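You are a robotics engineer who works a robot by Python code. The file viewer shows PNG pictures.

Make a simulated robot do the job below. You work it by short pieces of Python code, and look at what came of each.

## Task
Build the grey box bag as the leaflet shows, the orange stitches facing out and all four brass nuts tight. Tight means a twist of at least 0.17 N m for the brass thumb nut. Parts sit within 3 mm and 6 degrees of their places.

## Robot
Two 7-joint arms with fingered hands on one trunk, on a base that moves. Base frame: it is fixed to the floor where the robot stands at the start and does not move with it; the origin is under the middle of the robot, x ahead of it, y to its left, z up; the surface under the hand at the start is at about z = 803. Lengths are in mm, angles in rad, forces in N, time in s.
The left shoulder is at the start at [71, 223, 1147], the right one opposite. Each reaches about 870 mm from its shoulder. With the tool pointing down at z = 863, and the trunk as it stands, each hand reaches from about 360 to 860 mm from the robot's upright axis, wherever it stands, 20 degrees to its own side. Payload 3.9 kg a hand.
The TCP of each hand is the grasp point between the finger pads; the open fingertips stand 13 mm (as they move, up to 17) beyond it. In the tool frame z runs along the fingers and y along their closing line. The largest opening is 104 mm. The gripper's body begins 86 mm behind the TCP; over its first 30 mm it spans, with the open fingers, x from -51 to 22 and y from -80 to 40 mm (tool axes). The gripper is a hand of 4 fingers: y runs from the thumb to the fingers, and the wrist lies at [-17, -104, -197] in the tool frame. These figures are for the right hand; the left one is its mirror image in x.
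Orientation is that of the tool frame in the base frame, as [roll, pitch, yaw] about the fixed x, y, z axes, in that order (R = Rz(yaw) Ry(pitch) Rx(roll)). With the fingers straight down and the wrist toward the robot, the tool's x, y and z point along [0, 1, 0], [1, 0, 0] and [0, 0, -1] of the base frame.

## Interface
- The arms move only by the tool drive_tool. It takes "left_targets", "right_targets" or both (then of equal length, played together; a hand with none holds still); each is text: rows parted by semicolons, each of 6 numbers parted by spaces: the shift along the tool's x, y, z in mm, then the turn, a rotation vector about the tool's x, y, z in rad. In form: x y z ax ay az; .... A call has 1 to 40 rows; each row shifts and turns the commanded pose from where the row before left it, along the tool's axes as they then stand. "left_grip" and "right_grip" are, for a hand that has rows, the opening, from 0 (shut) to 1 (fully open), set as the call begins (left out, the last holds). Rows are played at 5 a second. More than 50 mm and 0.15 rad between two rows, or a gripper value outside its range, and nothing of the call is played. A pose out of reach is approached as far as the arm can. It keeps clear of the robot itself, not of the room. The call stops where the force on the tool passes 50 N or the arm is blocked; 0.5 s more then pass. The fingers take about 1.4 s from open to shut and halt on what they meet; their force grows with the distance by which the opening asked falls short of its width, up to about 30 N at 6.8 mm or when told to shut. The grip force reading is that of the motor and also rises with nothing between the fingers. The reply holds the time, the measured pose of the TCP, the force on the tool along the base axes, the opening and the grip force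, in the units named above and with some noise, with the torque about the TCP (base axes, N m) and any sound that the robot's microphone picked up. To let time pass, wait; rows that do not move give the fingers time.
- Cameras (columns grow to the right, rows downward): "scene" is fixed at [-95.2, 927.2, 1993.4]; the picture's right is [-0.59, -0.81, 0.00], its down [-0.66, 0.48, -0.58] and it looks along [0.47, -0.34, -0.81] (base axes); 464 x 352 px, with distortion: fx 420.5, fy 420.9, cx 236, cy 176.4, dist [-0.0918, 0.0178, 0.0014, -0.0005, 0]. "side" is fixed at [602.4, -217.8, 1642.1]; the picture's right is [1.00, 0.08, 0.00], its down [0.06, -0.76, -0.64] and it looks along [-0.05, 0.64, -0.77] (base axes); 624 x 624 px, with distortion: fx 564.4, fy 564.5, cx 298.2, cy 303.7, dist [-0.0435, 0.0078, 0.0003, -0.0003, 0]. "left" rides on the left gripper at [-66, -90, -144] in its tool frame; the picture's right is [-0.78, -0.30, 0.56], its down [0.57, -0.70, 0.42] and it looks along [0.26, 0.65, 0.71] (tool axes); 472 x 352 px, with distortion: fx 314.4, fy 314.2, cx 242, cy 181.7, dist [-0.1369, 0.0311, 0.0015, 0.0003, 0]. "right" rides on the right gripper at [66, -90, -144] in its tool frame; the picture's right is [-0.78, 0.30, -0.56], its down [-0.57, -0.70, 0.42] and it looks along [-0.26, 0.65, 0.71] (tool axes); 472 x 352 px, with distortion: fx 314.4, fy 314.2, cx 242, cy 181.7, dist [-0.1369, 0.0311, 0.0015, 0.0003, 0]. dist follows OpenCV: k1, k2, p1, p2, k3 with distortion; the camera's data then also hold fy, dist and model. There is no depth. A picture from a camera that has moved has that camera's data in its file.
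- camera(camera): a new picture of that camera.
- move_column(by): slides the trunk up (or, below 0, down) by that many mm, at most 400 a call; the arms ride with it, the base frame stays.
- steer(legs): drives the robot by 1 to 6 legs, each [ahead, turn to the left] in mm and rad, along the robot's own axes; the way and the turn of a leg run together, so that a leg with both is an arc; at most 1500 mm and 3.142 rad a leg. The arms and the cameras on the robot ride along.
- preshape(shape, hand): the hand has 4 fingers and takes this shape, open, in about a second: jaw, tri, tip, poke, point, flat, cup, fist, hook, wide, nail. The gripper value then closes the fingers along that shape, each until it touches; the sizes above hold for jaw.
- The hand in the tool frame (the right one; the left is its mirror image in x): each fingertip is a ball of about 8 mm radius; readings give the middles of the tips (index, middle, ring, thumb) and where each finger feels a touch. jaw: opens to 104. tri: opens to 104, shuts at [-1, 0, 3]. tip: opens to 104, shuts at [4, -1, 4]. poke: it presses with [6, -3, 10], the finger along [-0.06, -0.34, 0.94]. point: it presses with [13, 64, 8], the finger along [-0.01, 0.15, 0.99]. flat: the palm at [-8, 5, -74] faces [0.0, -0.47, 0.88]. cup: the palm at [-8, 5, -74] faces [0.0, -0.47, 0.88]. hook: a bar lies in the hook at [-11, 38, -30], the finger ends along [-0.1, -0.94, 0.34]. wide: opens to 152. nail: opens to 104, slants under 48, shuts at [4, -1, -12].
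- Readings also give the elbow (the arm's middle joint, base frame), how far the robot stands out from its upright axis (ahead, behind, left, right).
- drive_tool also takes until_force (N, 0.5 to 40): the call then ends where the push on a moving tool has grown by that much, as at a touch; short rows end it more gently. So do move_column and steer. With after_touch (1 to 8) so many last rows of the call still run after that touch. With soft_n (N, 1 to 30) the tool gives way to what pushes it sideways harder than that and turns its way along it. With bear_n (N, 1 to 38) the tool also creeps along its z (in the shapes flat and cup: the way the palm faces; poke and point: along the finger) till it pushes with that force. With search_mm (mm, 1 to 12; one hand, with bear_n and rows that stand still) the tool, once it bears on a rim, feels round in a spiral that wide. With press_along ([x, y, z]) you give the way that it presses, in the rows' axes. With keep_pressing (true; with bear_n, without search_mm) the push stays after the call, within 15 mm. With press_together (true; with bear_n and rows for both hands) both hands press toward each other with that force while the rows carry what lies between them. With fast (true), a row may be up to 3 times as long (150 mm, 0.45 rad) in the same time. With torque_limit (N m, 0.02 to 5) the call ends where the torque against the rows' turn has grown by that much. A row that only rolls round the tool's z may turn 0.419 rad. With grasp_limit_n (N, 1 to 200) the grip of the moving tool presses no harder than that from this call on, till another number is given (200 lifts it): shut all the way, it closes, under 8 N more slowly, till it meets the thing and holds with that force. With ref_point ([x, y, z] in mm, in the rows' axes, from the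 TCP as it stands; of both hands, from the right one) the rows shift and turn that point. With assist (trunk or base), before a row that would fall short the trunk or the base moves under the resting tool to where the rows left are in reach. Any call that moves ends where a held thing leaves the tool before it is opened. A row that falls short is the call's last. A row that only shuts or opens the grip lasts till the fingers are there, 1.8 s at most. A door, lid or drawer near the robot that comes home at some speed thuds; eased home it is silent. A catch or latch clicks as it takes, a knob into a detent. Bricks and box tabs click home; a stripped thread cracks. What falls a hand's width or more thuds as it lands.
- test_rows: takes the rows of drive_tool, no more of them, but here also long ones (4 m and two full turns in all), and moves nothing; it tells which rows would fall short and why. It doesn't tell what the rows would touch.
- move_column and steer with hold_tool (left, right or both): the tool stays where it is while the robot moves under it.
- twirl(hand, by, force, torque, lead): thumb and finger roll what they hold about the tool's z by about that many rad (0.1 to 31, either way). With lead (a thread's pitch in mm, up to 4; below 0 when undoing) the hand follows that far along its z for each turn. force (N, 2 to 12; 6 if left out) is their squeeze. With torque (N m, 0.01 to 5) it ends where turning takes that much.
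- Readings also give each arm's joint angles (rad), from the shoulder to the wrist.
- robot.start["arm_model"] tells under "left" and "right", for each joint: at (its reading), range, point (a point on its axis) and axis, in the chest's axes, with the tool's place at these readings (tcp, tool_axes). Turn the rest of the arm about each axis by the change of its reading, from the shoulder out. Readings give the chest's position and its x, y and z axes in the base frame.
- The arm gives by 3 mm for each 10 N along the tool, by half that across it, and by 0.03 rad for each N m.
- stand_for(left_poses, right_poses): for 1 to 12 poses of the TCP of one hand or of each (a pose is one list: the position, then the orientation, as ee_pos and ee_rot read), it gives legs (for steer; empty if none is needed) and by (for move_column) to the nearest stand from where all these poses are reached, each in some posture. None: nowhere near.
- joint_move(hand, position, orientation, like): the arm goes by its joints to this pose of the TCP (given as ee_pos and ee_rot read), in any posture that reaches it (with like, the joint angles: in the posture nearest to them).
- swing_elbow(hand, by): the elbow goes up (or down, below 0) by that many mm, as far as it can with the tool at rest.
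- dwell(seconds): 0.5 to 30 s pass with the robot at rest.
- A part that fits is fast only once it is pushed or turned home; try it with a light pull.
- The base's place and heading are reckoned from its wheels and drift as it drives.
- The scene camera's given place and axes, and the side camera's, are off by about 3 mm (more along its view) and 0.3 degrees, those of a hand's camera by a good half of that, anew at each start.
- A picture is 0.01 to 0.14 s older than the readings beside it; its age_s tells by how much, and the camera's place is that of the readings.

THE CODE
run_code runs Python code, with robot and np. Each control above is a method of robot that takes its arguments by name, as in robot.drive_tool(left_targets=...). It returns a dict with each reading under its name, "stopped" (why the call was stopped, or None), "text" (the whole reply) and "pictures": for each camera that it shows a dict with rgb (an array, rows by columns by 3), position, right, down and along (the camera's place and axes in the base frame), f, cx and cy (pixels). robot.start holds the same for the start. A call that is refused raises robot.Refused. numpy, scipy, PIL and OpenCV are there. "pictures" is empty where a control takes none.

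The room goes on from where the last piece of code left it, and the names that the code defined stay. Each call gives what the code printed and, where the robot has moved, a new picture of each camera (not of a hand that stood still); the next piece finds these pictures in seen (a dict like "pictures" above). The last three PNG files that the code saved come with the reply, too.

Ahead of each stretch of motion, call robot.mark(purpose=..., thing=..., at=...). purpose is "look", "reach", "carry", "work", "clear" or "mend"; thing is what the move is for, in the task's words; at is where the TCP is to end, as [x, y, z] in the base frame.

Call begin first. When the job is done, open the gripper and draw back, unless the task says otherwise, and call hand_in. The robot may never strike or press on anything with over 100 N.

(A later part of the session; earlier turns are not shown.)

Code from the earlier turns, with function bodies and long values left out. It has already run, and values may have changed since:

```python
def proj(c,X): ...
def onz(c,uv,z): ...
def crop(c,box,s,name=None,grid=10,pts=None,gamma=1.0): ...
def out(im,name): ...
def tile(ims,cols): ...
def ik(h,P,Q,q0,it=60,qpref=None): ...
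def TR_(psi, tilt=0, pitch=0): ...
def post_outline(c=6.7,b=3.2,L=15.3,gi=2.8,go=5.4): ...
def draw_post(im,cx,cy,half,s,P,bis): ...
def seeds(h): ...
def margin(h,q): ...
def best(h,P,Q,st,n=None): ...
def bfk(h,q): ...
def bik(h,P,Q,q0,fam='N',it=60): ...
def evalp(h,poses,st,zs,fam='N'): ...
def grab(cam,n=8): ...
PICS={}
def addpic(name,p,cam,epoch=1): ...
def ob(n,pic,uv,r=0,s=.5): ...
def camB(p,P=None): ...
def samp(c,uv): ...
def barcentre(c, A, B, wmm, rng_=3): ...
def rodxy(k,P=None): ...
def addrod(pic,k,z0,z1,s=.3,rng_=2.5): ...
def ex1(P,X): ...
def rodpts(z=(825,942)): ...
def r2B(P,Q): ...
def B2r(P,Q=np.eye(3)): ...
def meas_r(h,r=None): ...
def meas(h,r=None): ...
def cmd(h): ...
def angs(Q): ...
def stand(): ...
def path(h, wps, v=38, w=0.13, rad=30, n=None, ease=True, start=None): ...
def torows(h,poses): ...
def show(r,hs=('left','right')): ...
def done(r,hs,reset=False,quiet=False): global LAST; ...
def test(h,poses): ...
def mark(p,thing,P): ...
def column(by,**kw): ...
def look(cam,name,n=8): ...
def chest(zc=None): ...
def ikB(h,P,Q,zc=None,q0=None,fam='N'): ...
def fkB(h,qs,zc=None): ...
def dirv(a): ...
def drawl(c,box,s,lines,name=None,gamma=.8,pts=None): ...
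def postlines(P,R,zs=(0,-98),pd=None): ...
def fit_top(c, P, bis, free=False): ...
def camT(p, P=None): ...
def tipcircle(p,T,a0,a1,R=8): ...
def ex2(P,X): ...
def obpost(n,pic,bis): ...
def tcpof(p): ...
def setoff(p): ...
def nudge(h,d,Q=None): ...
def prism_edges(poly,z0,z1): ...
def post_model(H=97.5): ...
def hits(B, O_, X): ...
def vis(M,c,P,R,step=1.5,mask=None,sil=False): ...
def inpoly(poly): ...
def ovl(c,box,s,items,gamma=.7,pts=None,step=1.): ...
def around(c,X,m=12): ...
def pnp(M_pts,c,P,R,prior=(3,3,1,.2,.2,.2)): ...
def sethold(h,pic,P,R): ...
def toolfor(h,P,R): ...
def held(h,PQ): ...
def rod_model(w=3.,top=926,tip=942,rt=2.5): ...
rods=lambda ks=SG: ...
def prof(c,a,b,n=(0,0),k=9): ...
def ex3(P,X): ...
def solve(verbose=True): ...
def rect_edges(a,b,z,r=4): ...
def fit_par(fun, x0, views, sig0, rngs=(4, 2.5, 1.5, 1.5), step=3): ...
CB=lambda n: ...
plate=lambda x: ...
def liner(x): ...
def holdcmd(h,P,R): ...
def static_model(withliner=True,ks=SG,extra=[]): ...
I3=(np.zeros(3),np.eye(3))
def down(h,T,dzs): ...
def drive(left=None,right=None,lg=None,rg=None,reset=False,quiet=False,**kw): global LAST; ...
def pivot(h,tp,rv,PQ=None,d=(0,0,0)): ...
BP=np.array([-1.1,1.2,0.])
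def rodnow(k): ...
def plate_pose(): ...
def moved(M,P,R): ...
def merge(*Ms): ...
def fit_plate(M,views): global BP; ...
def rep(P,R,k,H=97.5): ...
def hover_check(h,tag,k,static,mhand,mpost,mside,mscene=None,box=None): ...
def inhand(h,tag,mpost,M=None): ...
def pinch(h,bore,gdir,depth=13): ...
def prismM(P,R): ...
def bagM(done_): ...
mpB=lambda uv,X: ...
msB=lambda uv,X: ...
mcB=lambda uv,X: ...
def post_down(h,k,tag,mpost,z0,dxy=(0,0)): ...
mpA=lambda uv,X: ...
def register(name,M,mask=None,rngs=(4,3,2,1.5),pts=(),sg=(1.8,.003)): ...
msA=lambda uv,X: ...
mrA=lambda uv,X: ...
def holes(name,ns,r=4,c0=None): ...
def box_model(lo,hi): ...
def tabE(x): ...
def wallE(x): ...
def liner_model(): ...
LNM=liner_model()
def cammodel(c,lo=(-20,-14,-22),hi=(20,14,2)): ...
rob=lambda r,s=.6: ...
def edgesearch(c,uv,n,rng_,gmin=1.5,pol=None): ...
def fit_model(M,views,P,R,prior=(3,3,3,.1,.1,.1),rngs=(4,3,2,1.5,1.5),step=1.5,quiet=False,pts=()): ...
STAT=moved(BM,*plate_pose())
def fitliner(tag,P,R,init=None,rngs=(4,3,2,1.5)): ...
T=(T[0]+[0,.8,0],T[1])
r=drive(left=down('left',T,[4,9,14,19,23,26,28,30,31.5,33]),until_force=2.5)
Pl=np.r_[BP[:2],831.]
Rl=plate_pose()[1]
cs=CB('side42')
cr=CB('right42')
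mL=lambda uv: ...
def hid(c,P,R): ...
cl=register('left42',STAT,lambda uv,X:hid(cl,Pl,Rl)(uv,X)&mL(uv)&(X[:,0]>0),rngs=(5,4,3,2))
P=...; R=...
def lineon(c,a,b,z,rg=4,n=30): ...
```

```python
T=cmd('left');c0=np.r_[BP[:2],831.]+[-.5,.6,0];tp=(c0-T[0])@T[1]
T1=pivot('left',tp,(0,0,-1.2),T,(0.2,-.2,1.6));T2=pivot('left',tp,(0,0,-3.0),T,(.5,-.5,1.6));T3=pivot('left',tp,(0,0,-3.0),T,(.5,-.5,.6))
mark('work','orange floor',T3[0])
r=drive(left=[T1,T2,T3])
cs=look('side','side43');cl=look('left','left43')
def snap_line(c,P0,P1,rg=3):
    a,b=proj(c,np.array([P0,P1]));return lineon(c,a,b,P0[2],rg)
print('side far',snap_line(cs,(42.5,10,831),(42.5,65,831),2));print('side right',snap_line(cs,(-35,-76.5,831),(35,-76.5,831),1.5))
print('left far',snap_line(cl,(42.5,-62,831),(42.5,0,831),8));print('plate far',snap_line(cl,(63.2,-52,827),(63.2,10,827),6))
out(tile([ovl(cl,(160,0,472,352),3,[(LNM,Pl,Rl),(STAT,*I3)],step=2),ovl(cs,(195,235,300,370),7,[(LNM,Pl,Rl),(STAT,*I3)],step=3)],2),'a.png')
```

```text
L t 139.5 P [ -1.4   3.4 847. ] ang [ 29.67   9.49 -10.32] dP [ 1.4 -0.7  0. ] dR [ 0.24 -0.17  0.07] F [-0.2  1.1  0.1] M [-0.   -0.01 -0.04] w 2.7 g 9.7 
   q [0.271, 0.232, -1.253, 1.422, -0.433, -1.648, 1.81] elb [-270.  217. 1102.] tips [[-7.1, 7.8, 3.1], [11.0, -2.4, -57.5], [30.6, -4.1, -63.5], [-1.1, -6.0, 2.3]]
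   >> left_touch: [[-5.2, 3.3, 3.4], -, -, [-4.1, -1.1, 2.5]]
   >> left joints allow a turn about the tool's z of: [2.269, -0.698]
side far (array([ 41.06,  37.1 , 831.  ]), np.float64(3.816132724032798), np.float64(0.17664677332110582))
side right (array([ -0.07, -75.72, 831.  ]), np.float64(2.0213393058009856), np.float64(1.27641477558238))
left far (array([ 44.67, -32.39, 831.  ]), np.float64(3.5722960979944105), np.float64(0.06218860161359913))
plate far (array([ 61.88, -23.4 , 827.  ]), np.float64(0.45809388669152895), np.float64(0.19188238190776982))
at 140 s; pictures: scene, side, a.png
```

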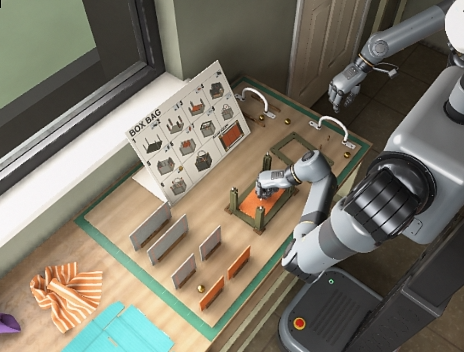

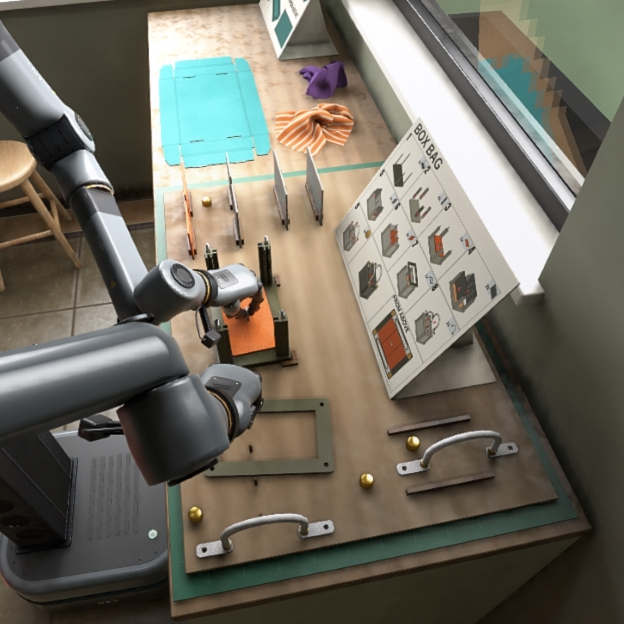

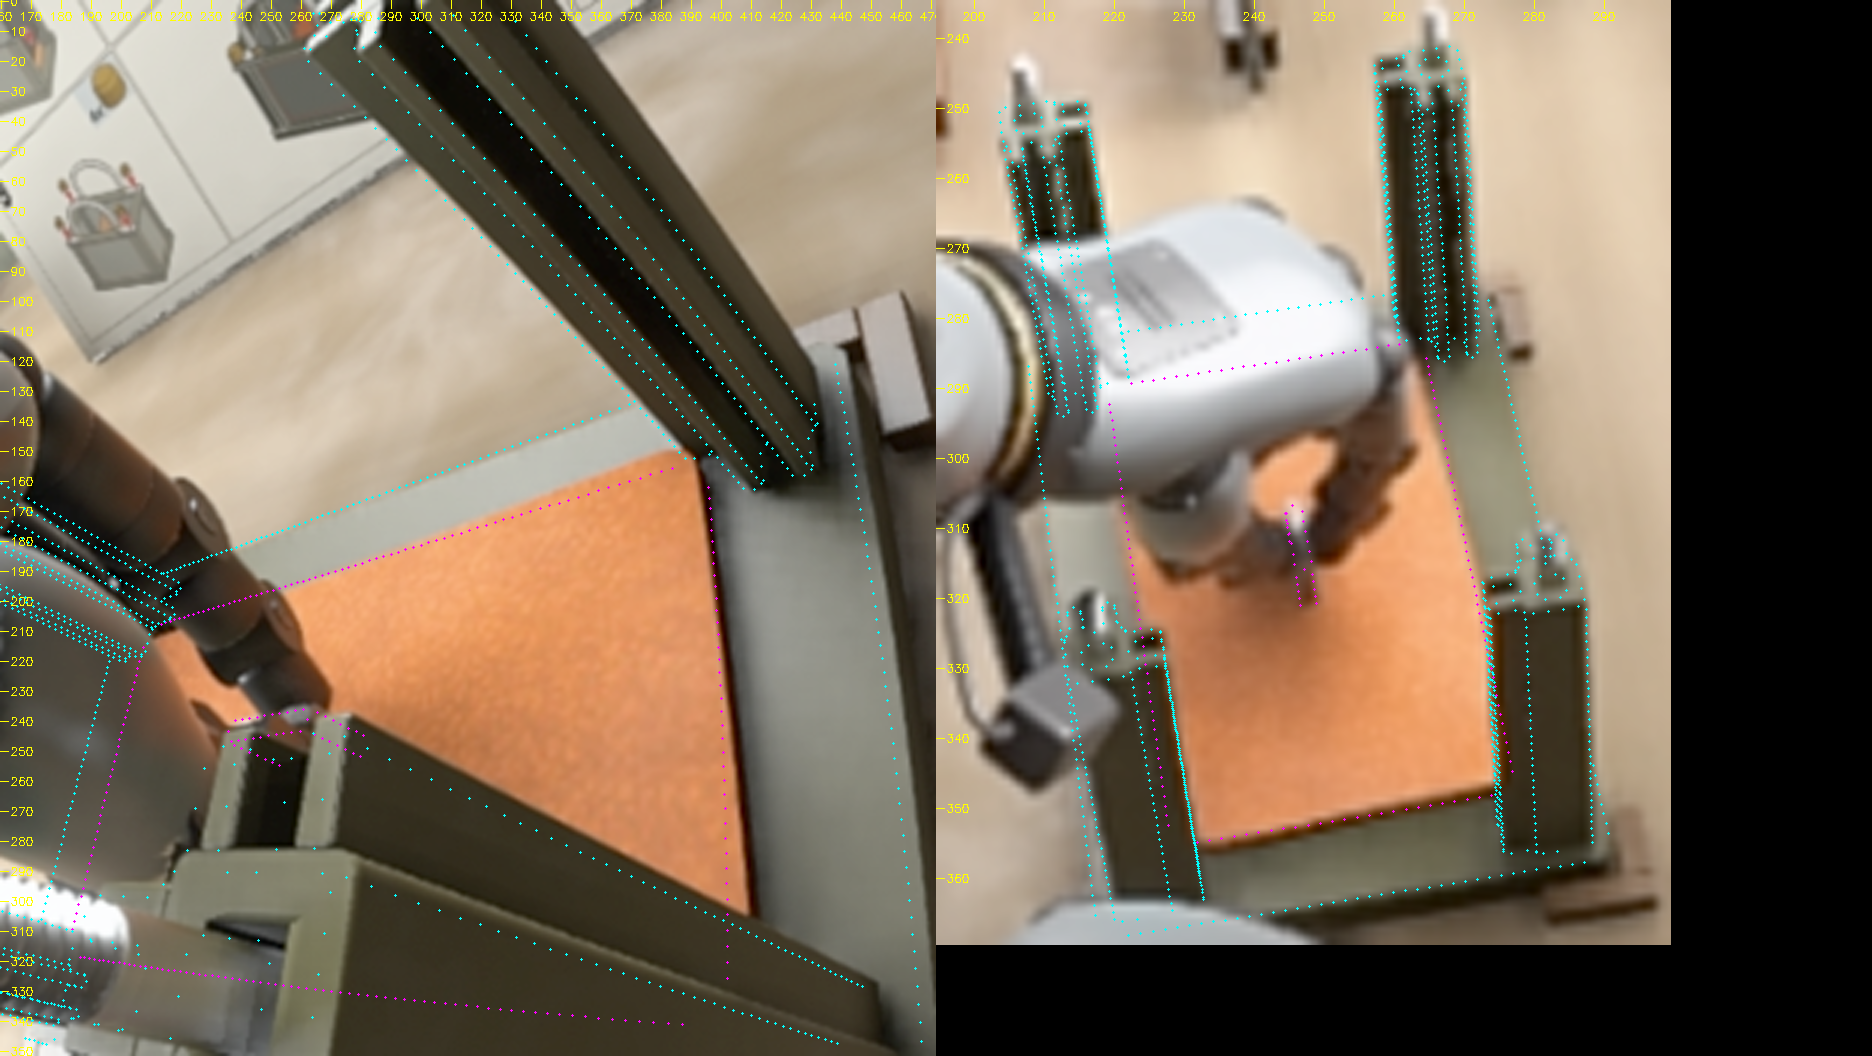

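```python
T=cmd('left');tp=(np.r_[BP[:2],831.]-T[0])@T[1]
T1=pivot('left',tp,(0,0,0),T,(-.3,0,2.5));T2=pivot('left',tp,(0,0,-2.2),T,(-.8,0,3.5));T3=pivot('left',tp,(0,0,-4.2),T,(-1.2,0,3.5))
mark('mend','orange floor',T3[0])
r=drive(left=[T1,T2,T3])
cs=look('side','side44',4);cl=look('left','left44',4)
zt=834
print('side far',snap_line(cs,(42.5,10,zt),(42.5,65,zt),2));print('side right',snap_line(cs,(-30,-76.5,zt),(30,-76.5,zt),1.5))
print('left far',snap_line(cl,(42.5,-62,zt),(42.5,0,zt),8));print('plate far',snap_line(cl,(63.2,-52,827),(63.2,10,827),6))
out(tile([ovl(cl,(160,0,472,352),3,[(LNM,Pl+[0,0,3],Rl),(STAT,*I3)],step=2),ovl(cs,(195,235,300,370),7,[(LNM,Pl+[0,0,3],Rl),(STAT,*I3)],step=3)],2),'a.png')
```

```text
L t 140.4 P [ -2.1   4.  849.4] ang [ 25.49   9.55 -10.26] dP [ 1.8 -0.2 -1.1] dR [ 0.25 -0.11  0.1 ] F [ 0.3 -0.2 -0.1] M [ 0.06 -0.01  0.04] w 2.4 g 10.0 
   q [0.269, 0.271, -1.272, 1.466, -0.443, -1.613, 1.773] elb [-270.  232. 1103.] tips [[-7.1, 7.8, 3.1], [11.0, -2.4, -57.5], [30.6, -4.1, -63.5], [-1.1, -6.0, 2.3]]
   >> left_touch: [[-5.4, 3.2, 3.5], -, -, [-4.5, -1.0, 3.7]]
   >> left joints allow a turn about the tool's z of: [2.094, -0.698]
side far (array([ 41.93,  37.17, 834.  ]), np.float64(0.1574485245251367), np.float64(0.1700045367213835))
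side right (array([ -0.07, -77.06, 834.  ]), np.float64(0.47832206836521607), np.float64(0.20591240663116253))
left far (array([ 39.92, -33.8 , 834.  ]), np.float64(-0.6719830421567963), np.float64(0.057486424985946395))
plate far (array([ 61.53, -23.35, 827.  ]), np.float64(0.15372078797645372), np.float64(0.15332075250871768))
at 140 s; pictures: scene, left, side, a.png
```

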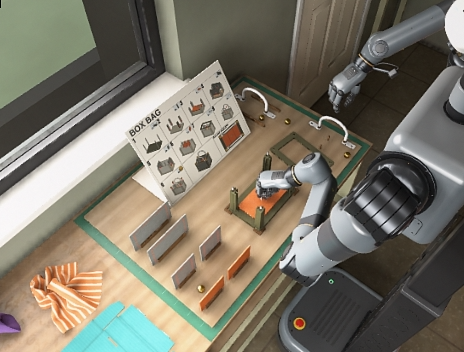

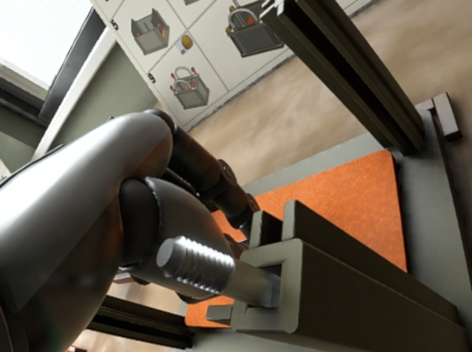

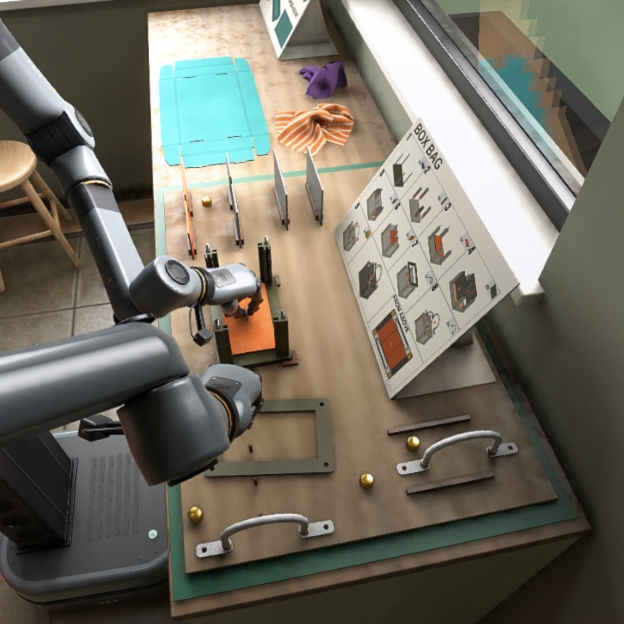

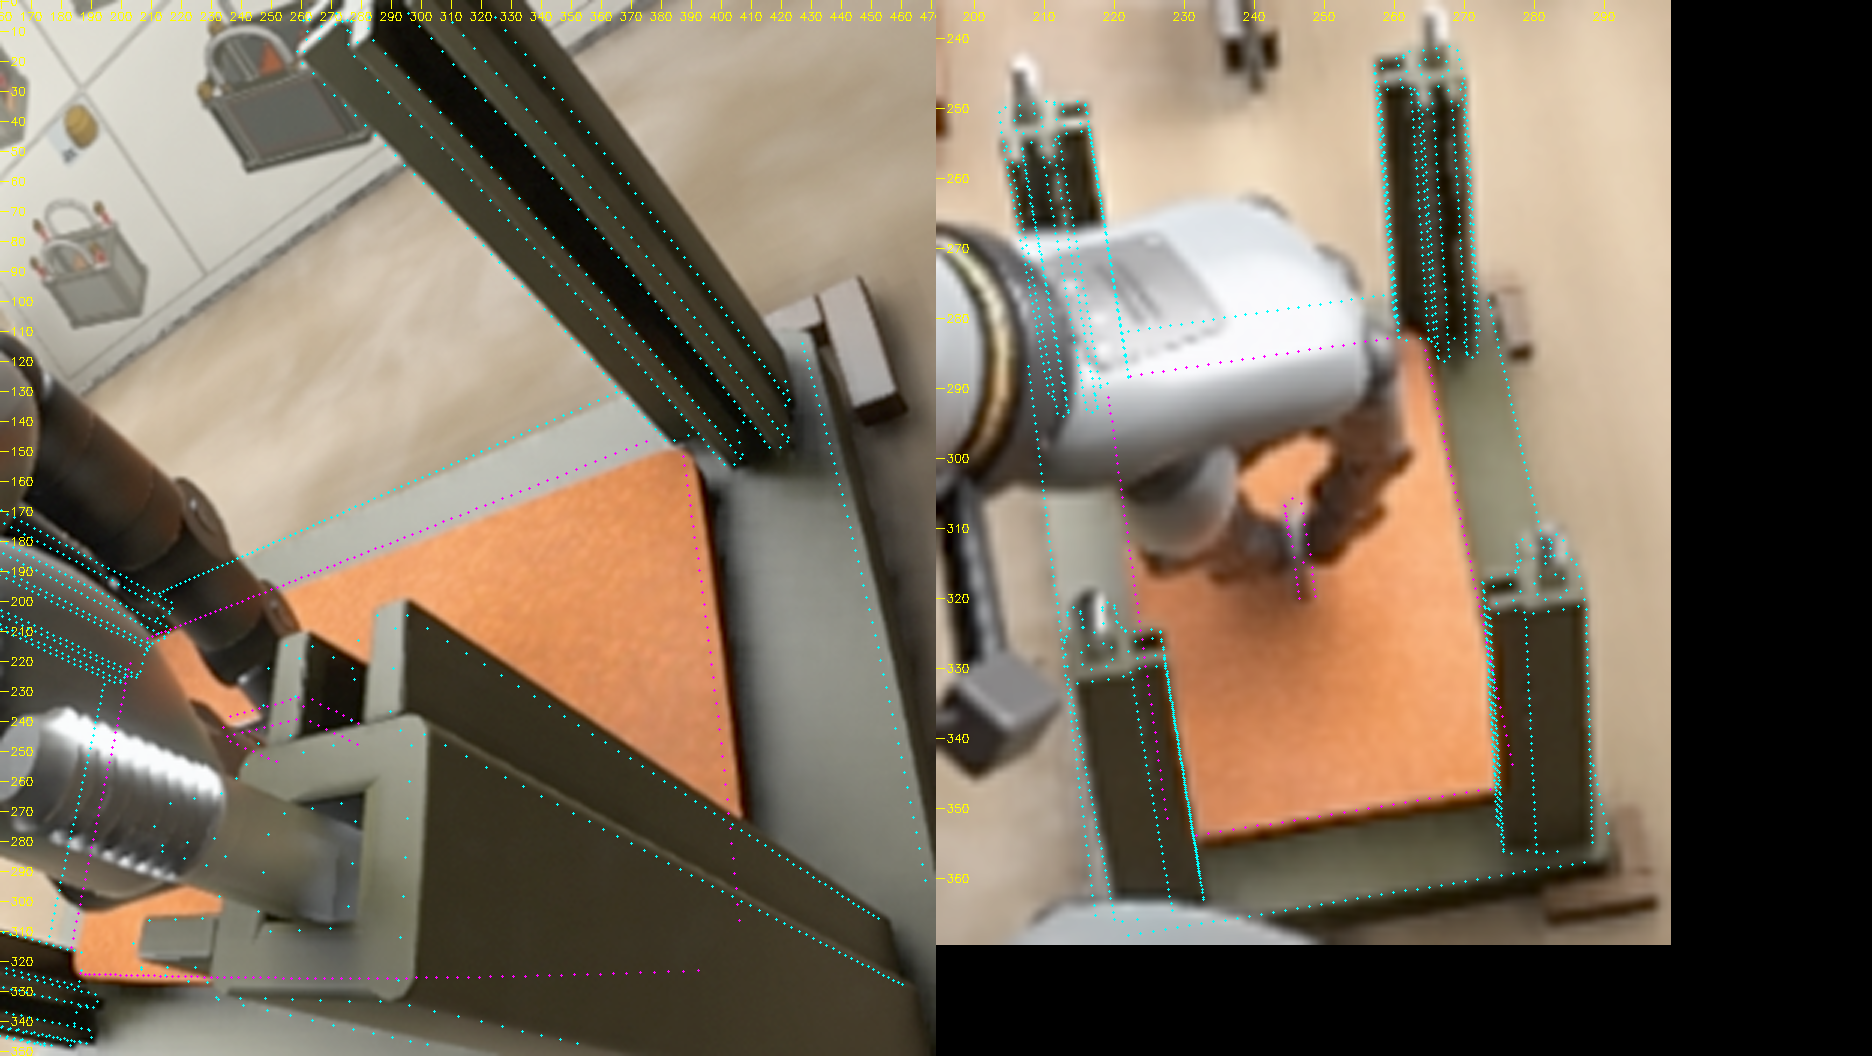

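```python
T=cmd('left');T1=(T[0]+[.3,.3,-2.2],T[1]);T2=(T[0]+[.4,.4,-3.8],T[1])
mark('carry','orange floor',T2[0])
r=drive(left=[T1,T2])
mark('clear','orange floor',T2[0]+[0,0,150])
r=drive(left=[T2],lg=.24)
cs=look('side','side45',4)
print('side far',snap_line(cs,(42.5,10,831),(42.5,65,831),2));print('side right',snap_line(cs,(-30,-76.5,831),(30,-76.5,831),1.5))
out(ovl(cs,(195,235,300,370),7,[(LNM,Pl,Rl),(STAT,*I3)],step=3),'a.png')
c=CB('left44');out(crop(c,(140,190,340,352),6,gamma=.7),'b.png')
```

```text
L t 141.3 P [ -1.7   3.3 845.6] ang [ 25.55   9.62 -10.49] dP [ 1.7 -1.2 -1.1] dR [ 0.4  -0.29  0.17] F [-0.8  1.1  2.7] M [ 0.03 -0.01  0.02] w 2.3 g 10.8 
   q [0.271, 0.269, -1.271, 1.452, -0.443, -1.606, 1.778] elb [-267.  227. 1104.] tips [[-7.1, 7.8, 3.1], [11.0, -2.4, -57.5], [30.6, -4.1, -63.5], [-1.1, -6.0, 2.3]]
   >> left_touch: [[-4.9, 2.8, 3.2], -, -, [-3.5, -0.9, 2.9]]
   >> left joints allow a turn about the tool's z of: [2.094, -0.698]
L t 142.9 P [ -1.4   3.1 845.7] ang [ 25.52   9.55 -10.38] dP [ 2.1 -1.4 -1. ] dR [ 0.3  -0.21  0.13] F [0.9 0.9 2.4] M [-0.02  0.08 -0.02] w 27.0 g 0.0 
   q [0.271, 0.269, -1.271, 1.454, -0.443, -1.604, 1.777] elb [-267.  227. 1104.] tips [[-8.5, 18.8, 4.0], [11.3, -4.3, -45.7], [30.0, -7.0, -54.6], [0.0, -21.4, 3.4]]
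   >> left_mean force: [0.18, 0.42, 1.88]
   >> left_touch: [-, -, -, [-3.9, -25.2, 12.5]]
   >> right_mean force: [0.07, 0.01, -0.24]
   >> left joints allow a turn about the tool's z of: [2.094, -0.698]
side far (array([ 43.19,  37.26, 831.  ]), np.float64(0.08998762959139128), np.float64(0.8782723417612326))
side right (array([ -0.05, -75.25, 831.  ]), np.float64(0.09286966742526914), np.float64(0.16154845992917283))
at 143 s; pictures: scene, left, side, a.png, b.png
```

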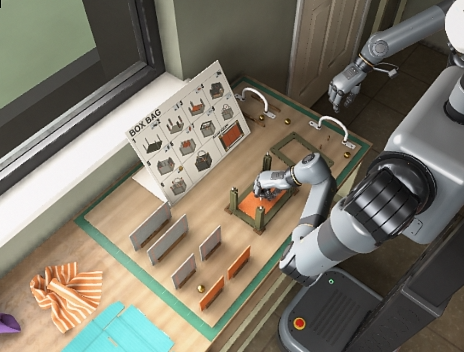

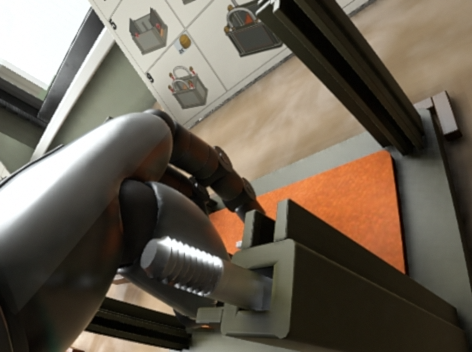

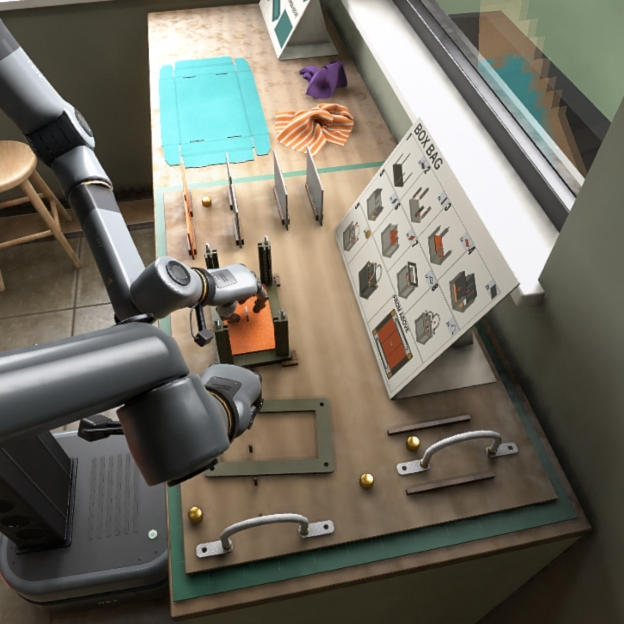

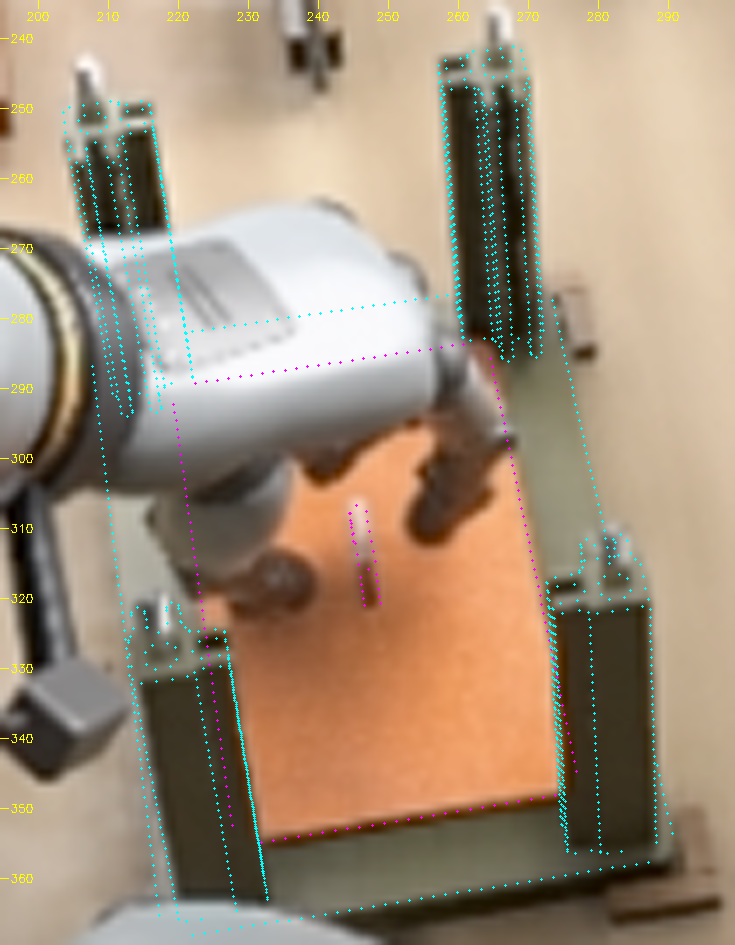

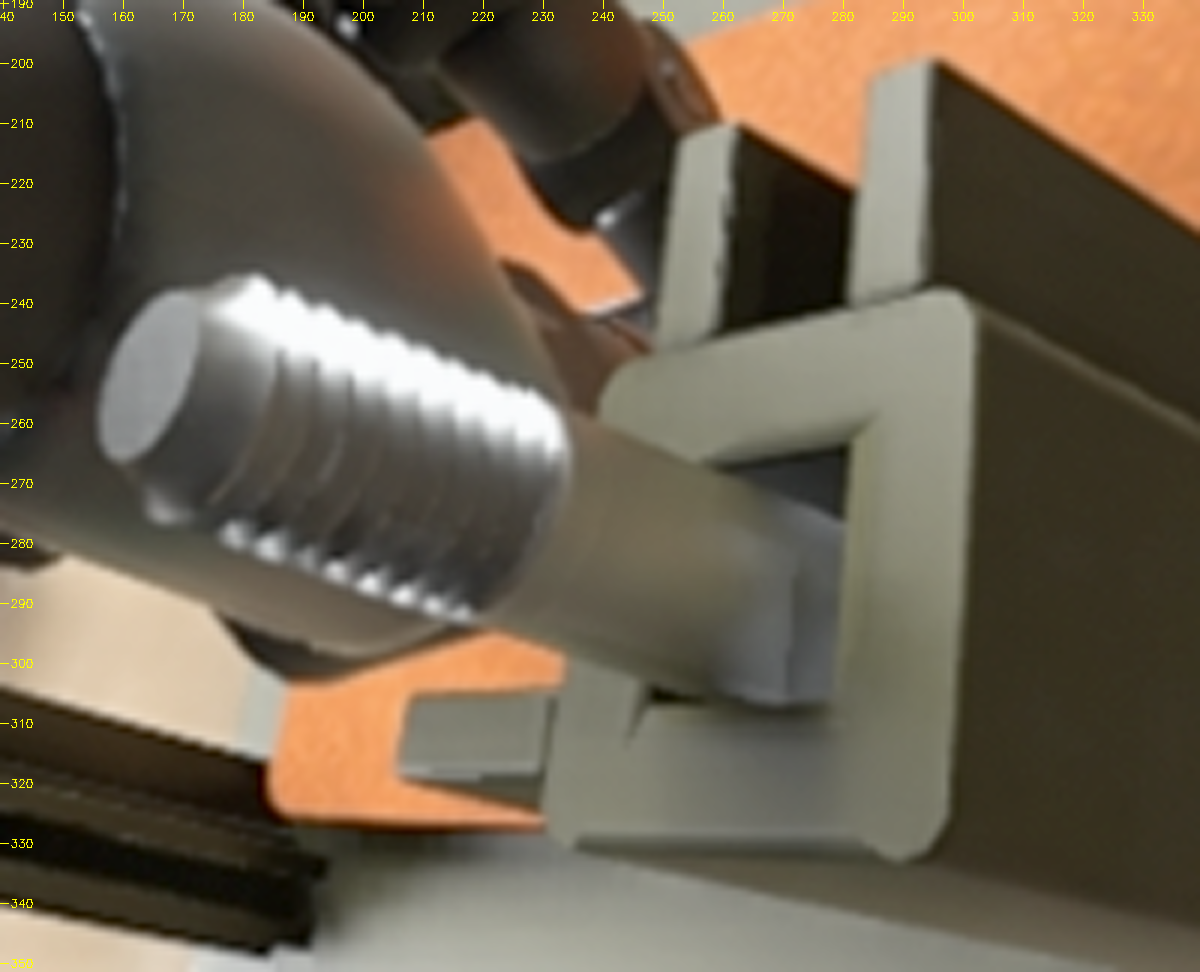

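```python
st,zc=stand();print(st,zc)
zs=[1250,1300,1340,1377,1420,1480]
poses=[((0,0,1000),(20,0)),((116,315,960),(0,0)),((116,315,903),(0,0)),((116,315,1030),(0,0)),((30,150,1050),(0,0)),((-53,0,1020),(0,0)),((-53,0,915),(0,0)),
((190,315,903),(0,0)),((190,315,1030),(0,0)),((140,230,1045),(-60,0)),((90,120,1045),(-120,0)),((53,0,1020),(-180,0)),((53,0,915),(-180,0)),
((9,245,903),(0,0)),((9,245,1030),(0,0)),((9,360,903),(0,0)),((9,360,1030),(0,0)),((0,88,1020),(-90,0)),((0,88,915),(-90,0)),
((9,245,903),(-180,0)),((9,245,1030),(-180,0)),((9,360,903),(-180,0)),((9,360,1030),(-180,0)),((0,-88,1020),(-90,0)),((0,-88,915),(-90,0)),
((-91,235,878),(0,0)),((-91,235,990),(0,0)),((-91,354,878),(0,0)),((-91,354,990),(0,0)),((0,27,1000),(-90,0)),((0,-27,1000),(-90,0)),((0,-27,895),(-90,0))]
m,q,pts=evalp('left',poses,st,zs)
for p,mm,qq in zip(poses,m,q):print(p,mm.round(2),qq[3].round(2))
print([ (j['range']) for j in robot.start['arm_model']['left']['joints']] if 'joints' in robot.start['arm_model']['left'] else robot.start['arm_model']['left'])
```

```text
(np.float64(-436.74935760378514), np.float64(-35.86912524844626), np.float64(-1.203307747847381)) 1377.5
((0, 0, 1000), (20, 0)) [0.08 0.18 0.3  0.38 0.47 0.6 ] [-0.02  0.12 -0.85  1.98 -0.54 -1.63  1.12]
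((116, 315, 960), (0, 0)) [0.42 0.5  0.58 0.67 0.79 0.98] [ 0.12  1.17 -0.62  1.84  0.52 -0.74  0.86]
((116, 315, 903), (0, 0)) [0.51 0.62 0.72 0.83 0.97 1.17] [ 0.12  1.03 -0.66  1.69  0.43 -0.67  0.83]
((116, 315, 1030), (0, 0)) [0.36 0.4  0.45 0.51 0.6  0.76] [ 0.13  1.33 -0.54  2.    0.67 -0.82  0.87]
((30, 150, 1050), (0, 0)) [-1.   -1.    0.07  0.14  0.24  0.4 ] [ 0.11  1.06 -0.68  2.37  0.26 -1.29  1.13]
((-53, 0, 1020), (0, 0)) [-1.    0.15  0.2   0.26  0.35  0.5 ] [-0.12  0.31 -0.93  2.25 -0.43 -1.54  0.89]
((-53, 0, 915), (0, 0)) [0.22 0.31 0.41 0.51 0.64 0.81] [-0.08  0.46 -1.03  2.01 -0.42 -1.28  1.16]
((190, 315, 903), (0, 0)) [0.78 0.89 0.99 1.1  1.2  0.95] [ 0.35  0.9  -0.71  1.41  0.57 -0.67  0.66]
((190, 315, 1030), (0, 0)) [0.63 0.67 0.72 0.78 0.87 1.03] [ 0.4   1.15 -0.65  1.73  0.76 -0.88  0.72]
((140, 230, 1045), (-60, 0)) [0.66 0.69 0.72 0.76 0.83 0.97] [ 0.46  1.14 -0.55  1.75  1.56 -1.01 -0.62]
((90, 120, 1045), (-120, 0)) [0.47 0.52 0.56 0.59 0.62 0.65] [ 0.87  0.97 -0.9   1.6   1.9  -1.42 -1.41]
((53, 0, 1020), (-180, 0)) [0.24 0.29 0.32 0.35 0.37 0.39] [ 1.28  0.53 -1.4   1.35  1.98 -1.66 -2.09]
((53, 0, 915), (-180, 0)) [ 0.33  0.36  0.38  0.39  0.4  -1.  ] [ 1.12  0.33 -1.4   1.05  1.8  -1.61 -2.24]
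((9, 245, 903), (0, 0)) [0.14 0.27 0.38 0.49 0.64 0.87] [-0.15  1.09 -0.7   2.02  0.04 -0.76  1.17]
((9, 245, 1030), (0, 0)) [-1.   -1.    0.07  0.14  0.25  0.42] [-0.18  1.44 -0.5   2.37  0.33 -0.89  1.22]
((9, 360, 903), (0, 0)) [0.3  0.42 0.52 0.62 0.75 0.97] [-0.27  1.28 -0.55  1.89  0.24 -0.47  1.07]
((9, 360, 1030), (0, 0)) [0.13 0.17 0.22 0.3  0.41 0.55] [-0.6   1.47 -0.02  2.21  0.6  -0.63  0.92]
((0, 88, 1020), (-90, 0)) [0.22 0.26 0.3  0.36 0.44 0.58] [ 0.43  1.14 -0.75  2.16  1.5  -1.01 -0.71]
((0, 88, 915), (-90, 0)) [0.32 0.41 0.49 0.58 0.7  0.91] [ 0.39  0.99 -0.9   1.93  1.4  -0.89 -0.86]
((9, 245, 903), (-180, 0)) [0.35 0.39 0.43 0.45 0.48 0.37] [ 0.93  0.97 -1.42  1.5   1.75 -1.55 -2.46]
((9, 245, 1030), (-180, 0)) [0.2  0.26 0.31 0.35 0.39 0.44] [ 1.15  1.21 -1.43  1.78  1.95 -1.66 -2.36]
((9, 360, 903), (-180, 0)) [0.29 0.34 0.32 0.28 0.22 0.1 ] [ 0.85  1.09 -1.37  1.37  1.71 -1.58 -2.72]
((9, 360, 1030), (-180, 0)) [0.12 0.19 0.25 0.29 0.34 0.3 ] [ 1.06  1.36 -1.4   1.67  1.89 -1.71 -2.63]
((0, -88, 1020), (-90, 0)) [0.34 0.38 0.43 0.5  0.58 0.73] [ 0.73  0.72 -1.08  2.02  1.16 -1.01 -0.3 ]
((0, -88, 915), (-90, 0)) [0.46 0.55 0.64 0.73 0.86 0.83] [ 0.6   0.59 -1.13  1.78  1.06 -0.89 -0.47]
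((-91, 235, 878), (0, 0)) [-1.    0.16  0.29  0.41  0.57  0.76] [-0.38  1.18 -0.78  2.1  -0.34 -0.7   1.48]
((-91, 235, 990), (0, 0)) [-1.   -1.   -1.    0.06  0.18  0.38] [-0.42  1.64 -0.66  2.46 -0.19 -0.78  1.69]
((-91, 354, 878), (0, 0)) [0.1  0.26 0.42 0.52 0.59 0.67] [-0.63  1.22 -0.41  1.95 -0.18 -0.37  1.31]
((-91, 354, 990), (0, 0)) [-1.   -1.    0.05  0.15  0.29  0.5 ] [-0.86  0.88  0.12  2.36  0.49 -0.76  0.44]
((0, 27, 1000), (-90, 0)) [0.24 0.28 0.34 0.4  0.49 0.65] [ 0.53  0.98 -0.91  2.11  1.33 -0.98 -0.57]
((0, -27, 1000), (-90, 0)) [0.27 0.32 0.38 0.45 0.54 0.69] [ 0.61  0.85 -1.    2.07  1.22 -0.98 -0.45]
((0, -27, 895), (-90, 0)) [0.41 0.51 0.6  0.7  0.83 0.93] [ 0.51  0.71 -1.08  1.81  1.15 -0.86 -0.62]
{'at': [0.07121, 1.00863, 0.80338, 2.27416, 1.27741, -1.97344, 0.29287], 'range': [[-1.15192, 2.96706], [-0.40143, 2.56563], [-2.56563, 2.56563], [0.03491, 2.51327], [-2.86234, 2.86234], [-2.00713, 2.00713], [-3.00197, 3.00197]], 'point': [[69.8, 153.4, 0.1], [71.3, 222.9, 0.2], [76.0, 296.2, -45.9], [106.5, 478.4, -133.9], [171.5, 475.8, -41.4], [294.1, 473.2, 164.7], [327.2, 473.2, 120.8]], 'axis': [[0.0001, -0.9553, -0.2957], [0.9975, -0.021, 0.0681], [-0.0541, -0.8456, 0.531], [0.7501, -0.3854, -0.5374], [-0.4677, 0.2653, -0.8431], [-0.2306, -0.9575, -0.1734], [-0.6017, 0.0003, 0.7987]], 'slides': [False, False, False, False, False, False, False], 'tcp': [398.5, 456.4, -31.8], 'tool_axes': [[-0.0001, 1.0, -0.0004], [1.0, 0.0001, -0.0001], [-0.0001, -0.0004, -1.0]]}
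at 143 s; pictures: none, as the robot has not moved
```

```python
T=cmd('left')
mark('clear','orange floor',T[0]+[0,0,48])
r=column(48)
T=cmd('left')
Th=(np.array([116,315,965.]),TR_(0))
ps=path('left',[(np.r_[T[0][:2],1005],T[1]),(np.array([70,190,1005.]),TR_(8,3,-3)),Th],v=42,rad=[22,60,30])
print(len(ps));test('left',ps)
mark('reach','long grey wall',Th[0])
r=drive(left=ps)
r=done(robot.preshape(shape='tri',hand='left'),['left'])
cs=look('side','side46');cl=look('left','left46');cr=look('right','right46')
out(tile([crop(cl,(0,0,472,352),2,gamma=.7,grid=50),crop(cr,(0,0,472,352),2,gamma=.7,grid=50)],2),'a.png')
```

```text
L t 144.1 P [ -1.7   3.  892.6] ang [ 25.48   9.55 -10.32] dP [ 1.7 -1.5 -2.1] dR [ 0.27 -0.16  0.09] F [-0.1  0.8  0.1] M [-0.03 -0.    0.02] w 25.7 g 0.1 
   q [0.274, 0.271, -1.278, 1.454, -0.436, -1.604, 1.784] elb [-267.  228. 1153.] tips [[-8.5, 18.8, 4.0], [11.3, -4.3, -45.7], [30.0, -7.0, -54.6], [-0.5, -22.4, 3.1]]
R t 144.1 P [ -54.3 -327.  1081.4] ang [64.73  0.   -0.09] dP [ 0.7  3.  -1.6] dR [ 0.08 -0.04 -0.27] F [-0.2 -1.1  0. ] M [0.01 0.01 0.03] w 24.1 g 0.1 
   q [1.459, 1.854, -2.037, 2.33, 2.012, -0.414, -0.916] elb [-327. -540. 1510.] tips [[9.0, 20.1, 3.6], [-11.0, -2.5, -45.2], [-30.7, -6.9, -53.3], [-0.3, -20.7, 3.1]]
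13
every row is in reach
left fingertips at the last pose, as now bent (base frame): [[496.0, 750.0, 960.0], [469.0, 762.0, 1010.0], [461.0, 779.0, 1018.0], [455.0, 746.0, 961.0]]
L t 147.2 P [118.8 313.6 964.8] ang [ 0.1   0.   -0.03] dP [ 2.8 -1.4 -0.2] dR [ 0.   -0.03  0.1 ] F [-0.5  0.   0.7] M [-0.01  0.01 -0.02] w 25.7 g 0.0 
   q [0.209, 1.162, -0.817, 1.726, 0.428, -0.623, 0.993] elb [-291.  440. 1299.] tips [[-9.4, 19.4, 4.1], [11.3, -4.3, -45.7], [30.0, -7.0, -54.6], [-0.5, -22.4, 3.1]]
   >> left joints allow a turn about the tool's z of: [0.349, -2.967]
L t 148.1 P [118.5 313.3 964.7] ang [ 0.1   0.   -0.03] dP [ 2.5 -1.7 -0.3] dR [ 0.   -0.03  0.1 ] F [ 0.5 -0.4  0.1] M [ 0.01 -0.   -0.01] w 98.8 g 0.0 
   q [0.209, 1.161, -0.817, 1.726, 0.424, -0.625, 0.995] elb [-291.  440. 1299.] tips [[-12.1, 58.4, 2.6], [10.7, 52.6, 3.8], [30.0, -7.0, -54.6], [-0.1, -58.8, 2.3]]
at 148 s; pictures: scene, right, left, side, a.png
```

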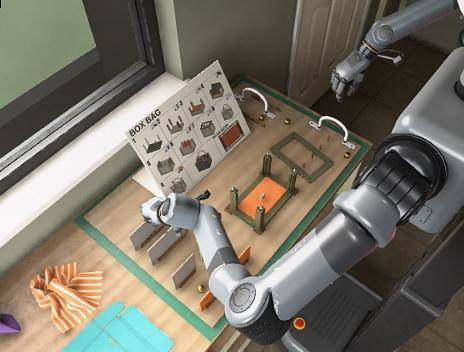

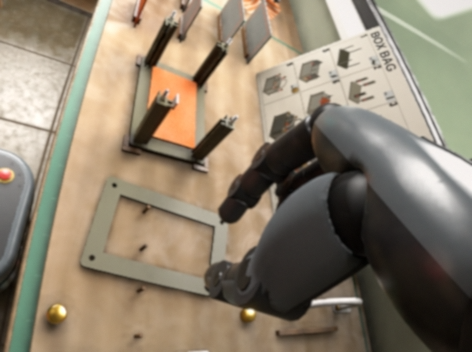

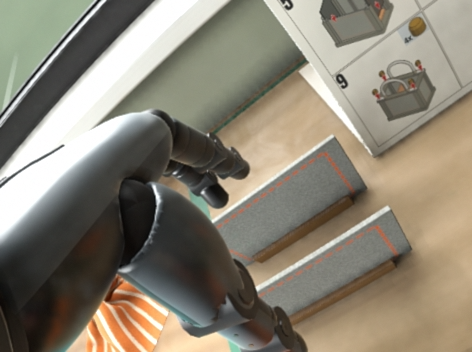

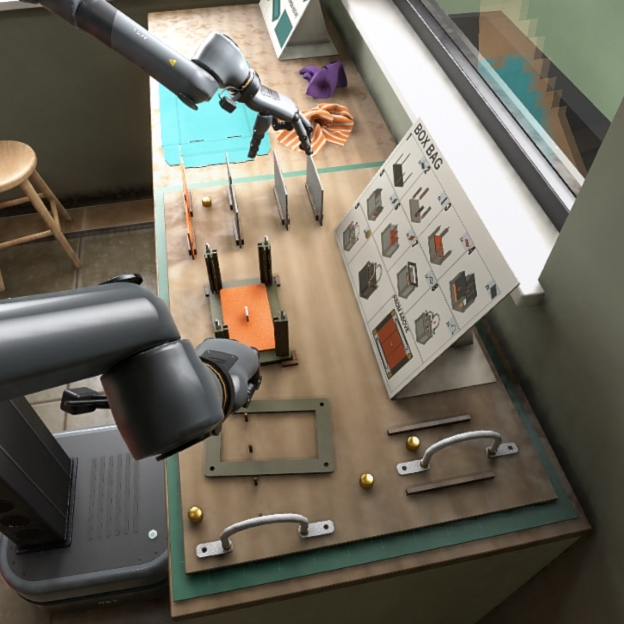

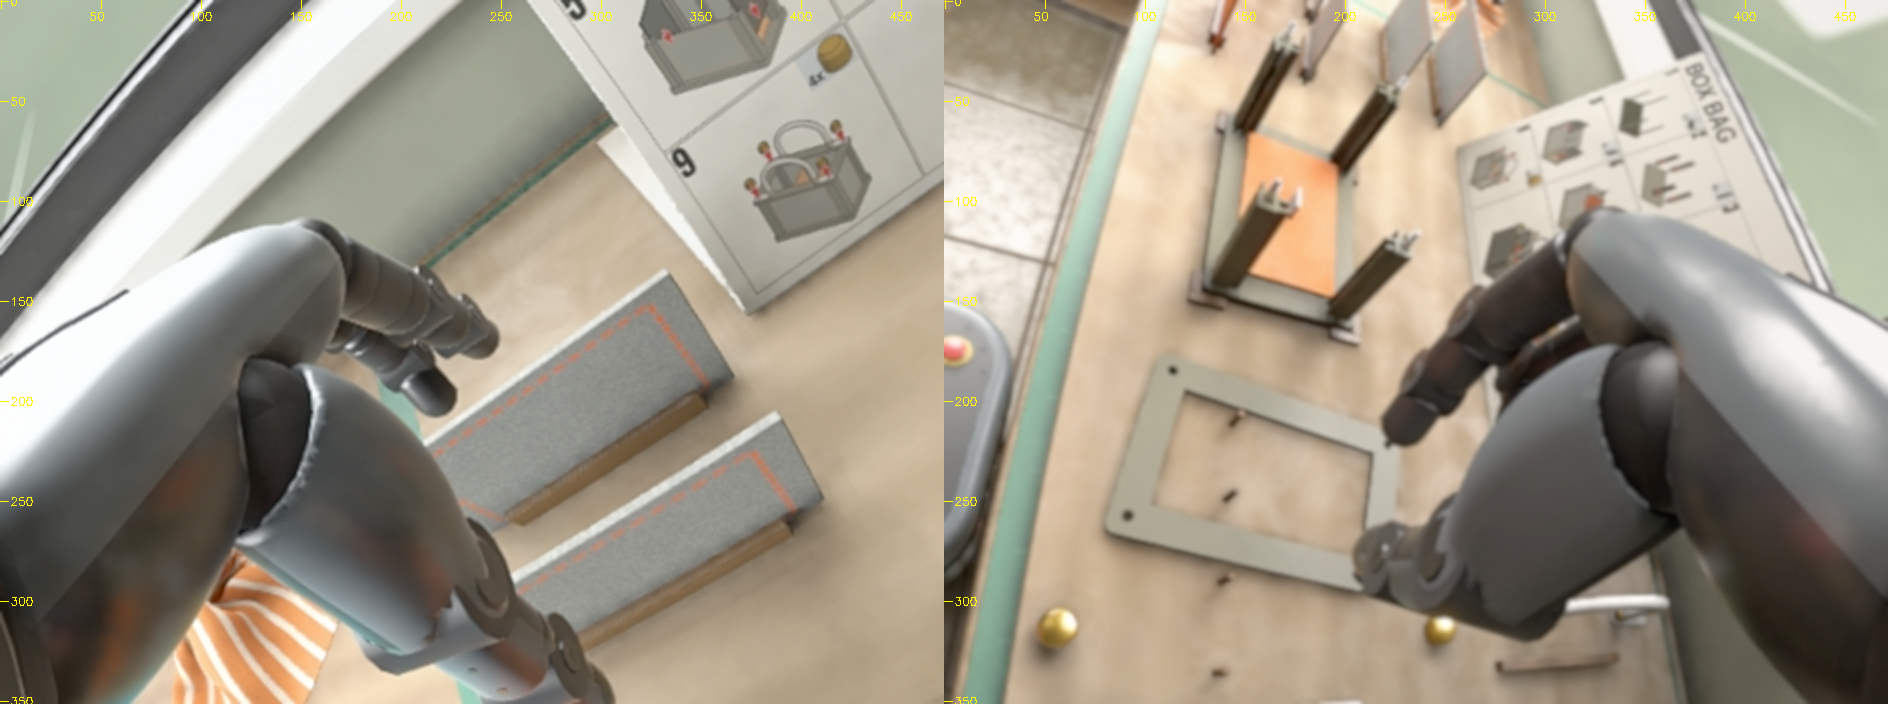

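```python
def wall_model(l,t=1.8,H=97.):return box_model((-t,-l,-H),(t,l,0))
LWM=wall_model(78.75)
cl=CB('left46');cs=CB('side46');csc=look('scene','scene46')
P2=np.array([116.3,315,912.6]);P1=np.array([190.5,315,912.6])
out(tile([ovl(cl,(240,120,430,330),4,[(LWM,P2,np.eye(3)),(LWM,P1,np.eye(3))],step=3),ovl(cs,(255,135,340,240),8,[(LWM,P2,np.eye(3)),(LWM,P1,np.eye(3))],step=4)],2),'a.png')
out(crop(cl,(310,120,430,280),7,gamma=.8),'b.png')
print(tcpof(PICS['left46'])[0],meas('left')[0],cmd('left')[0])
```

```text
[119.44 313.11 965.2 ] [118.47 313.26 964.7 ] [116. 315. 965.]
at 148 s; pictures: a.png, b.png
```

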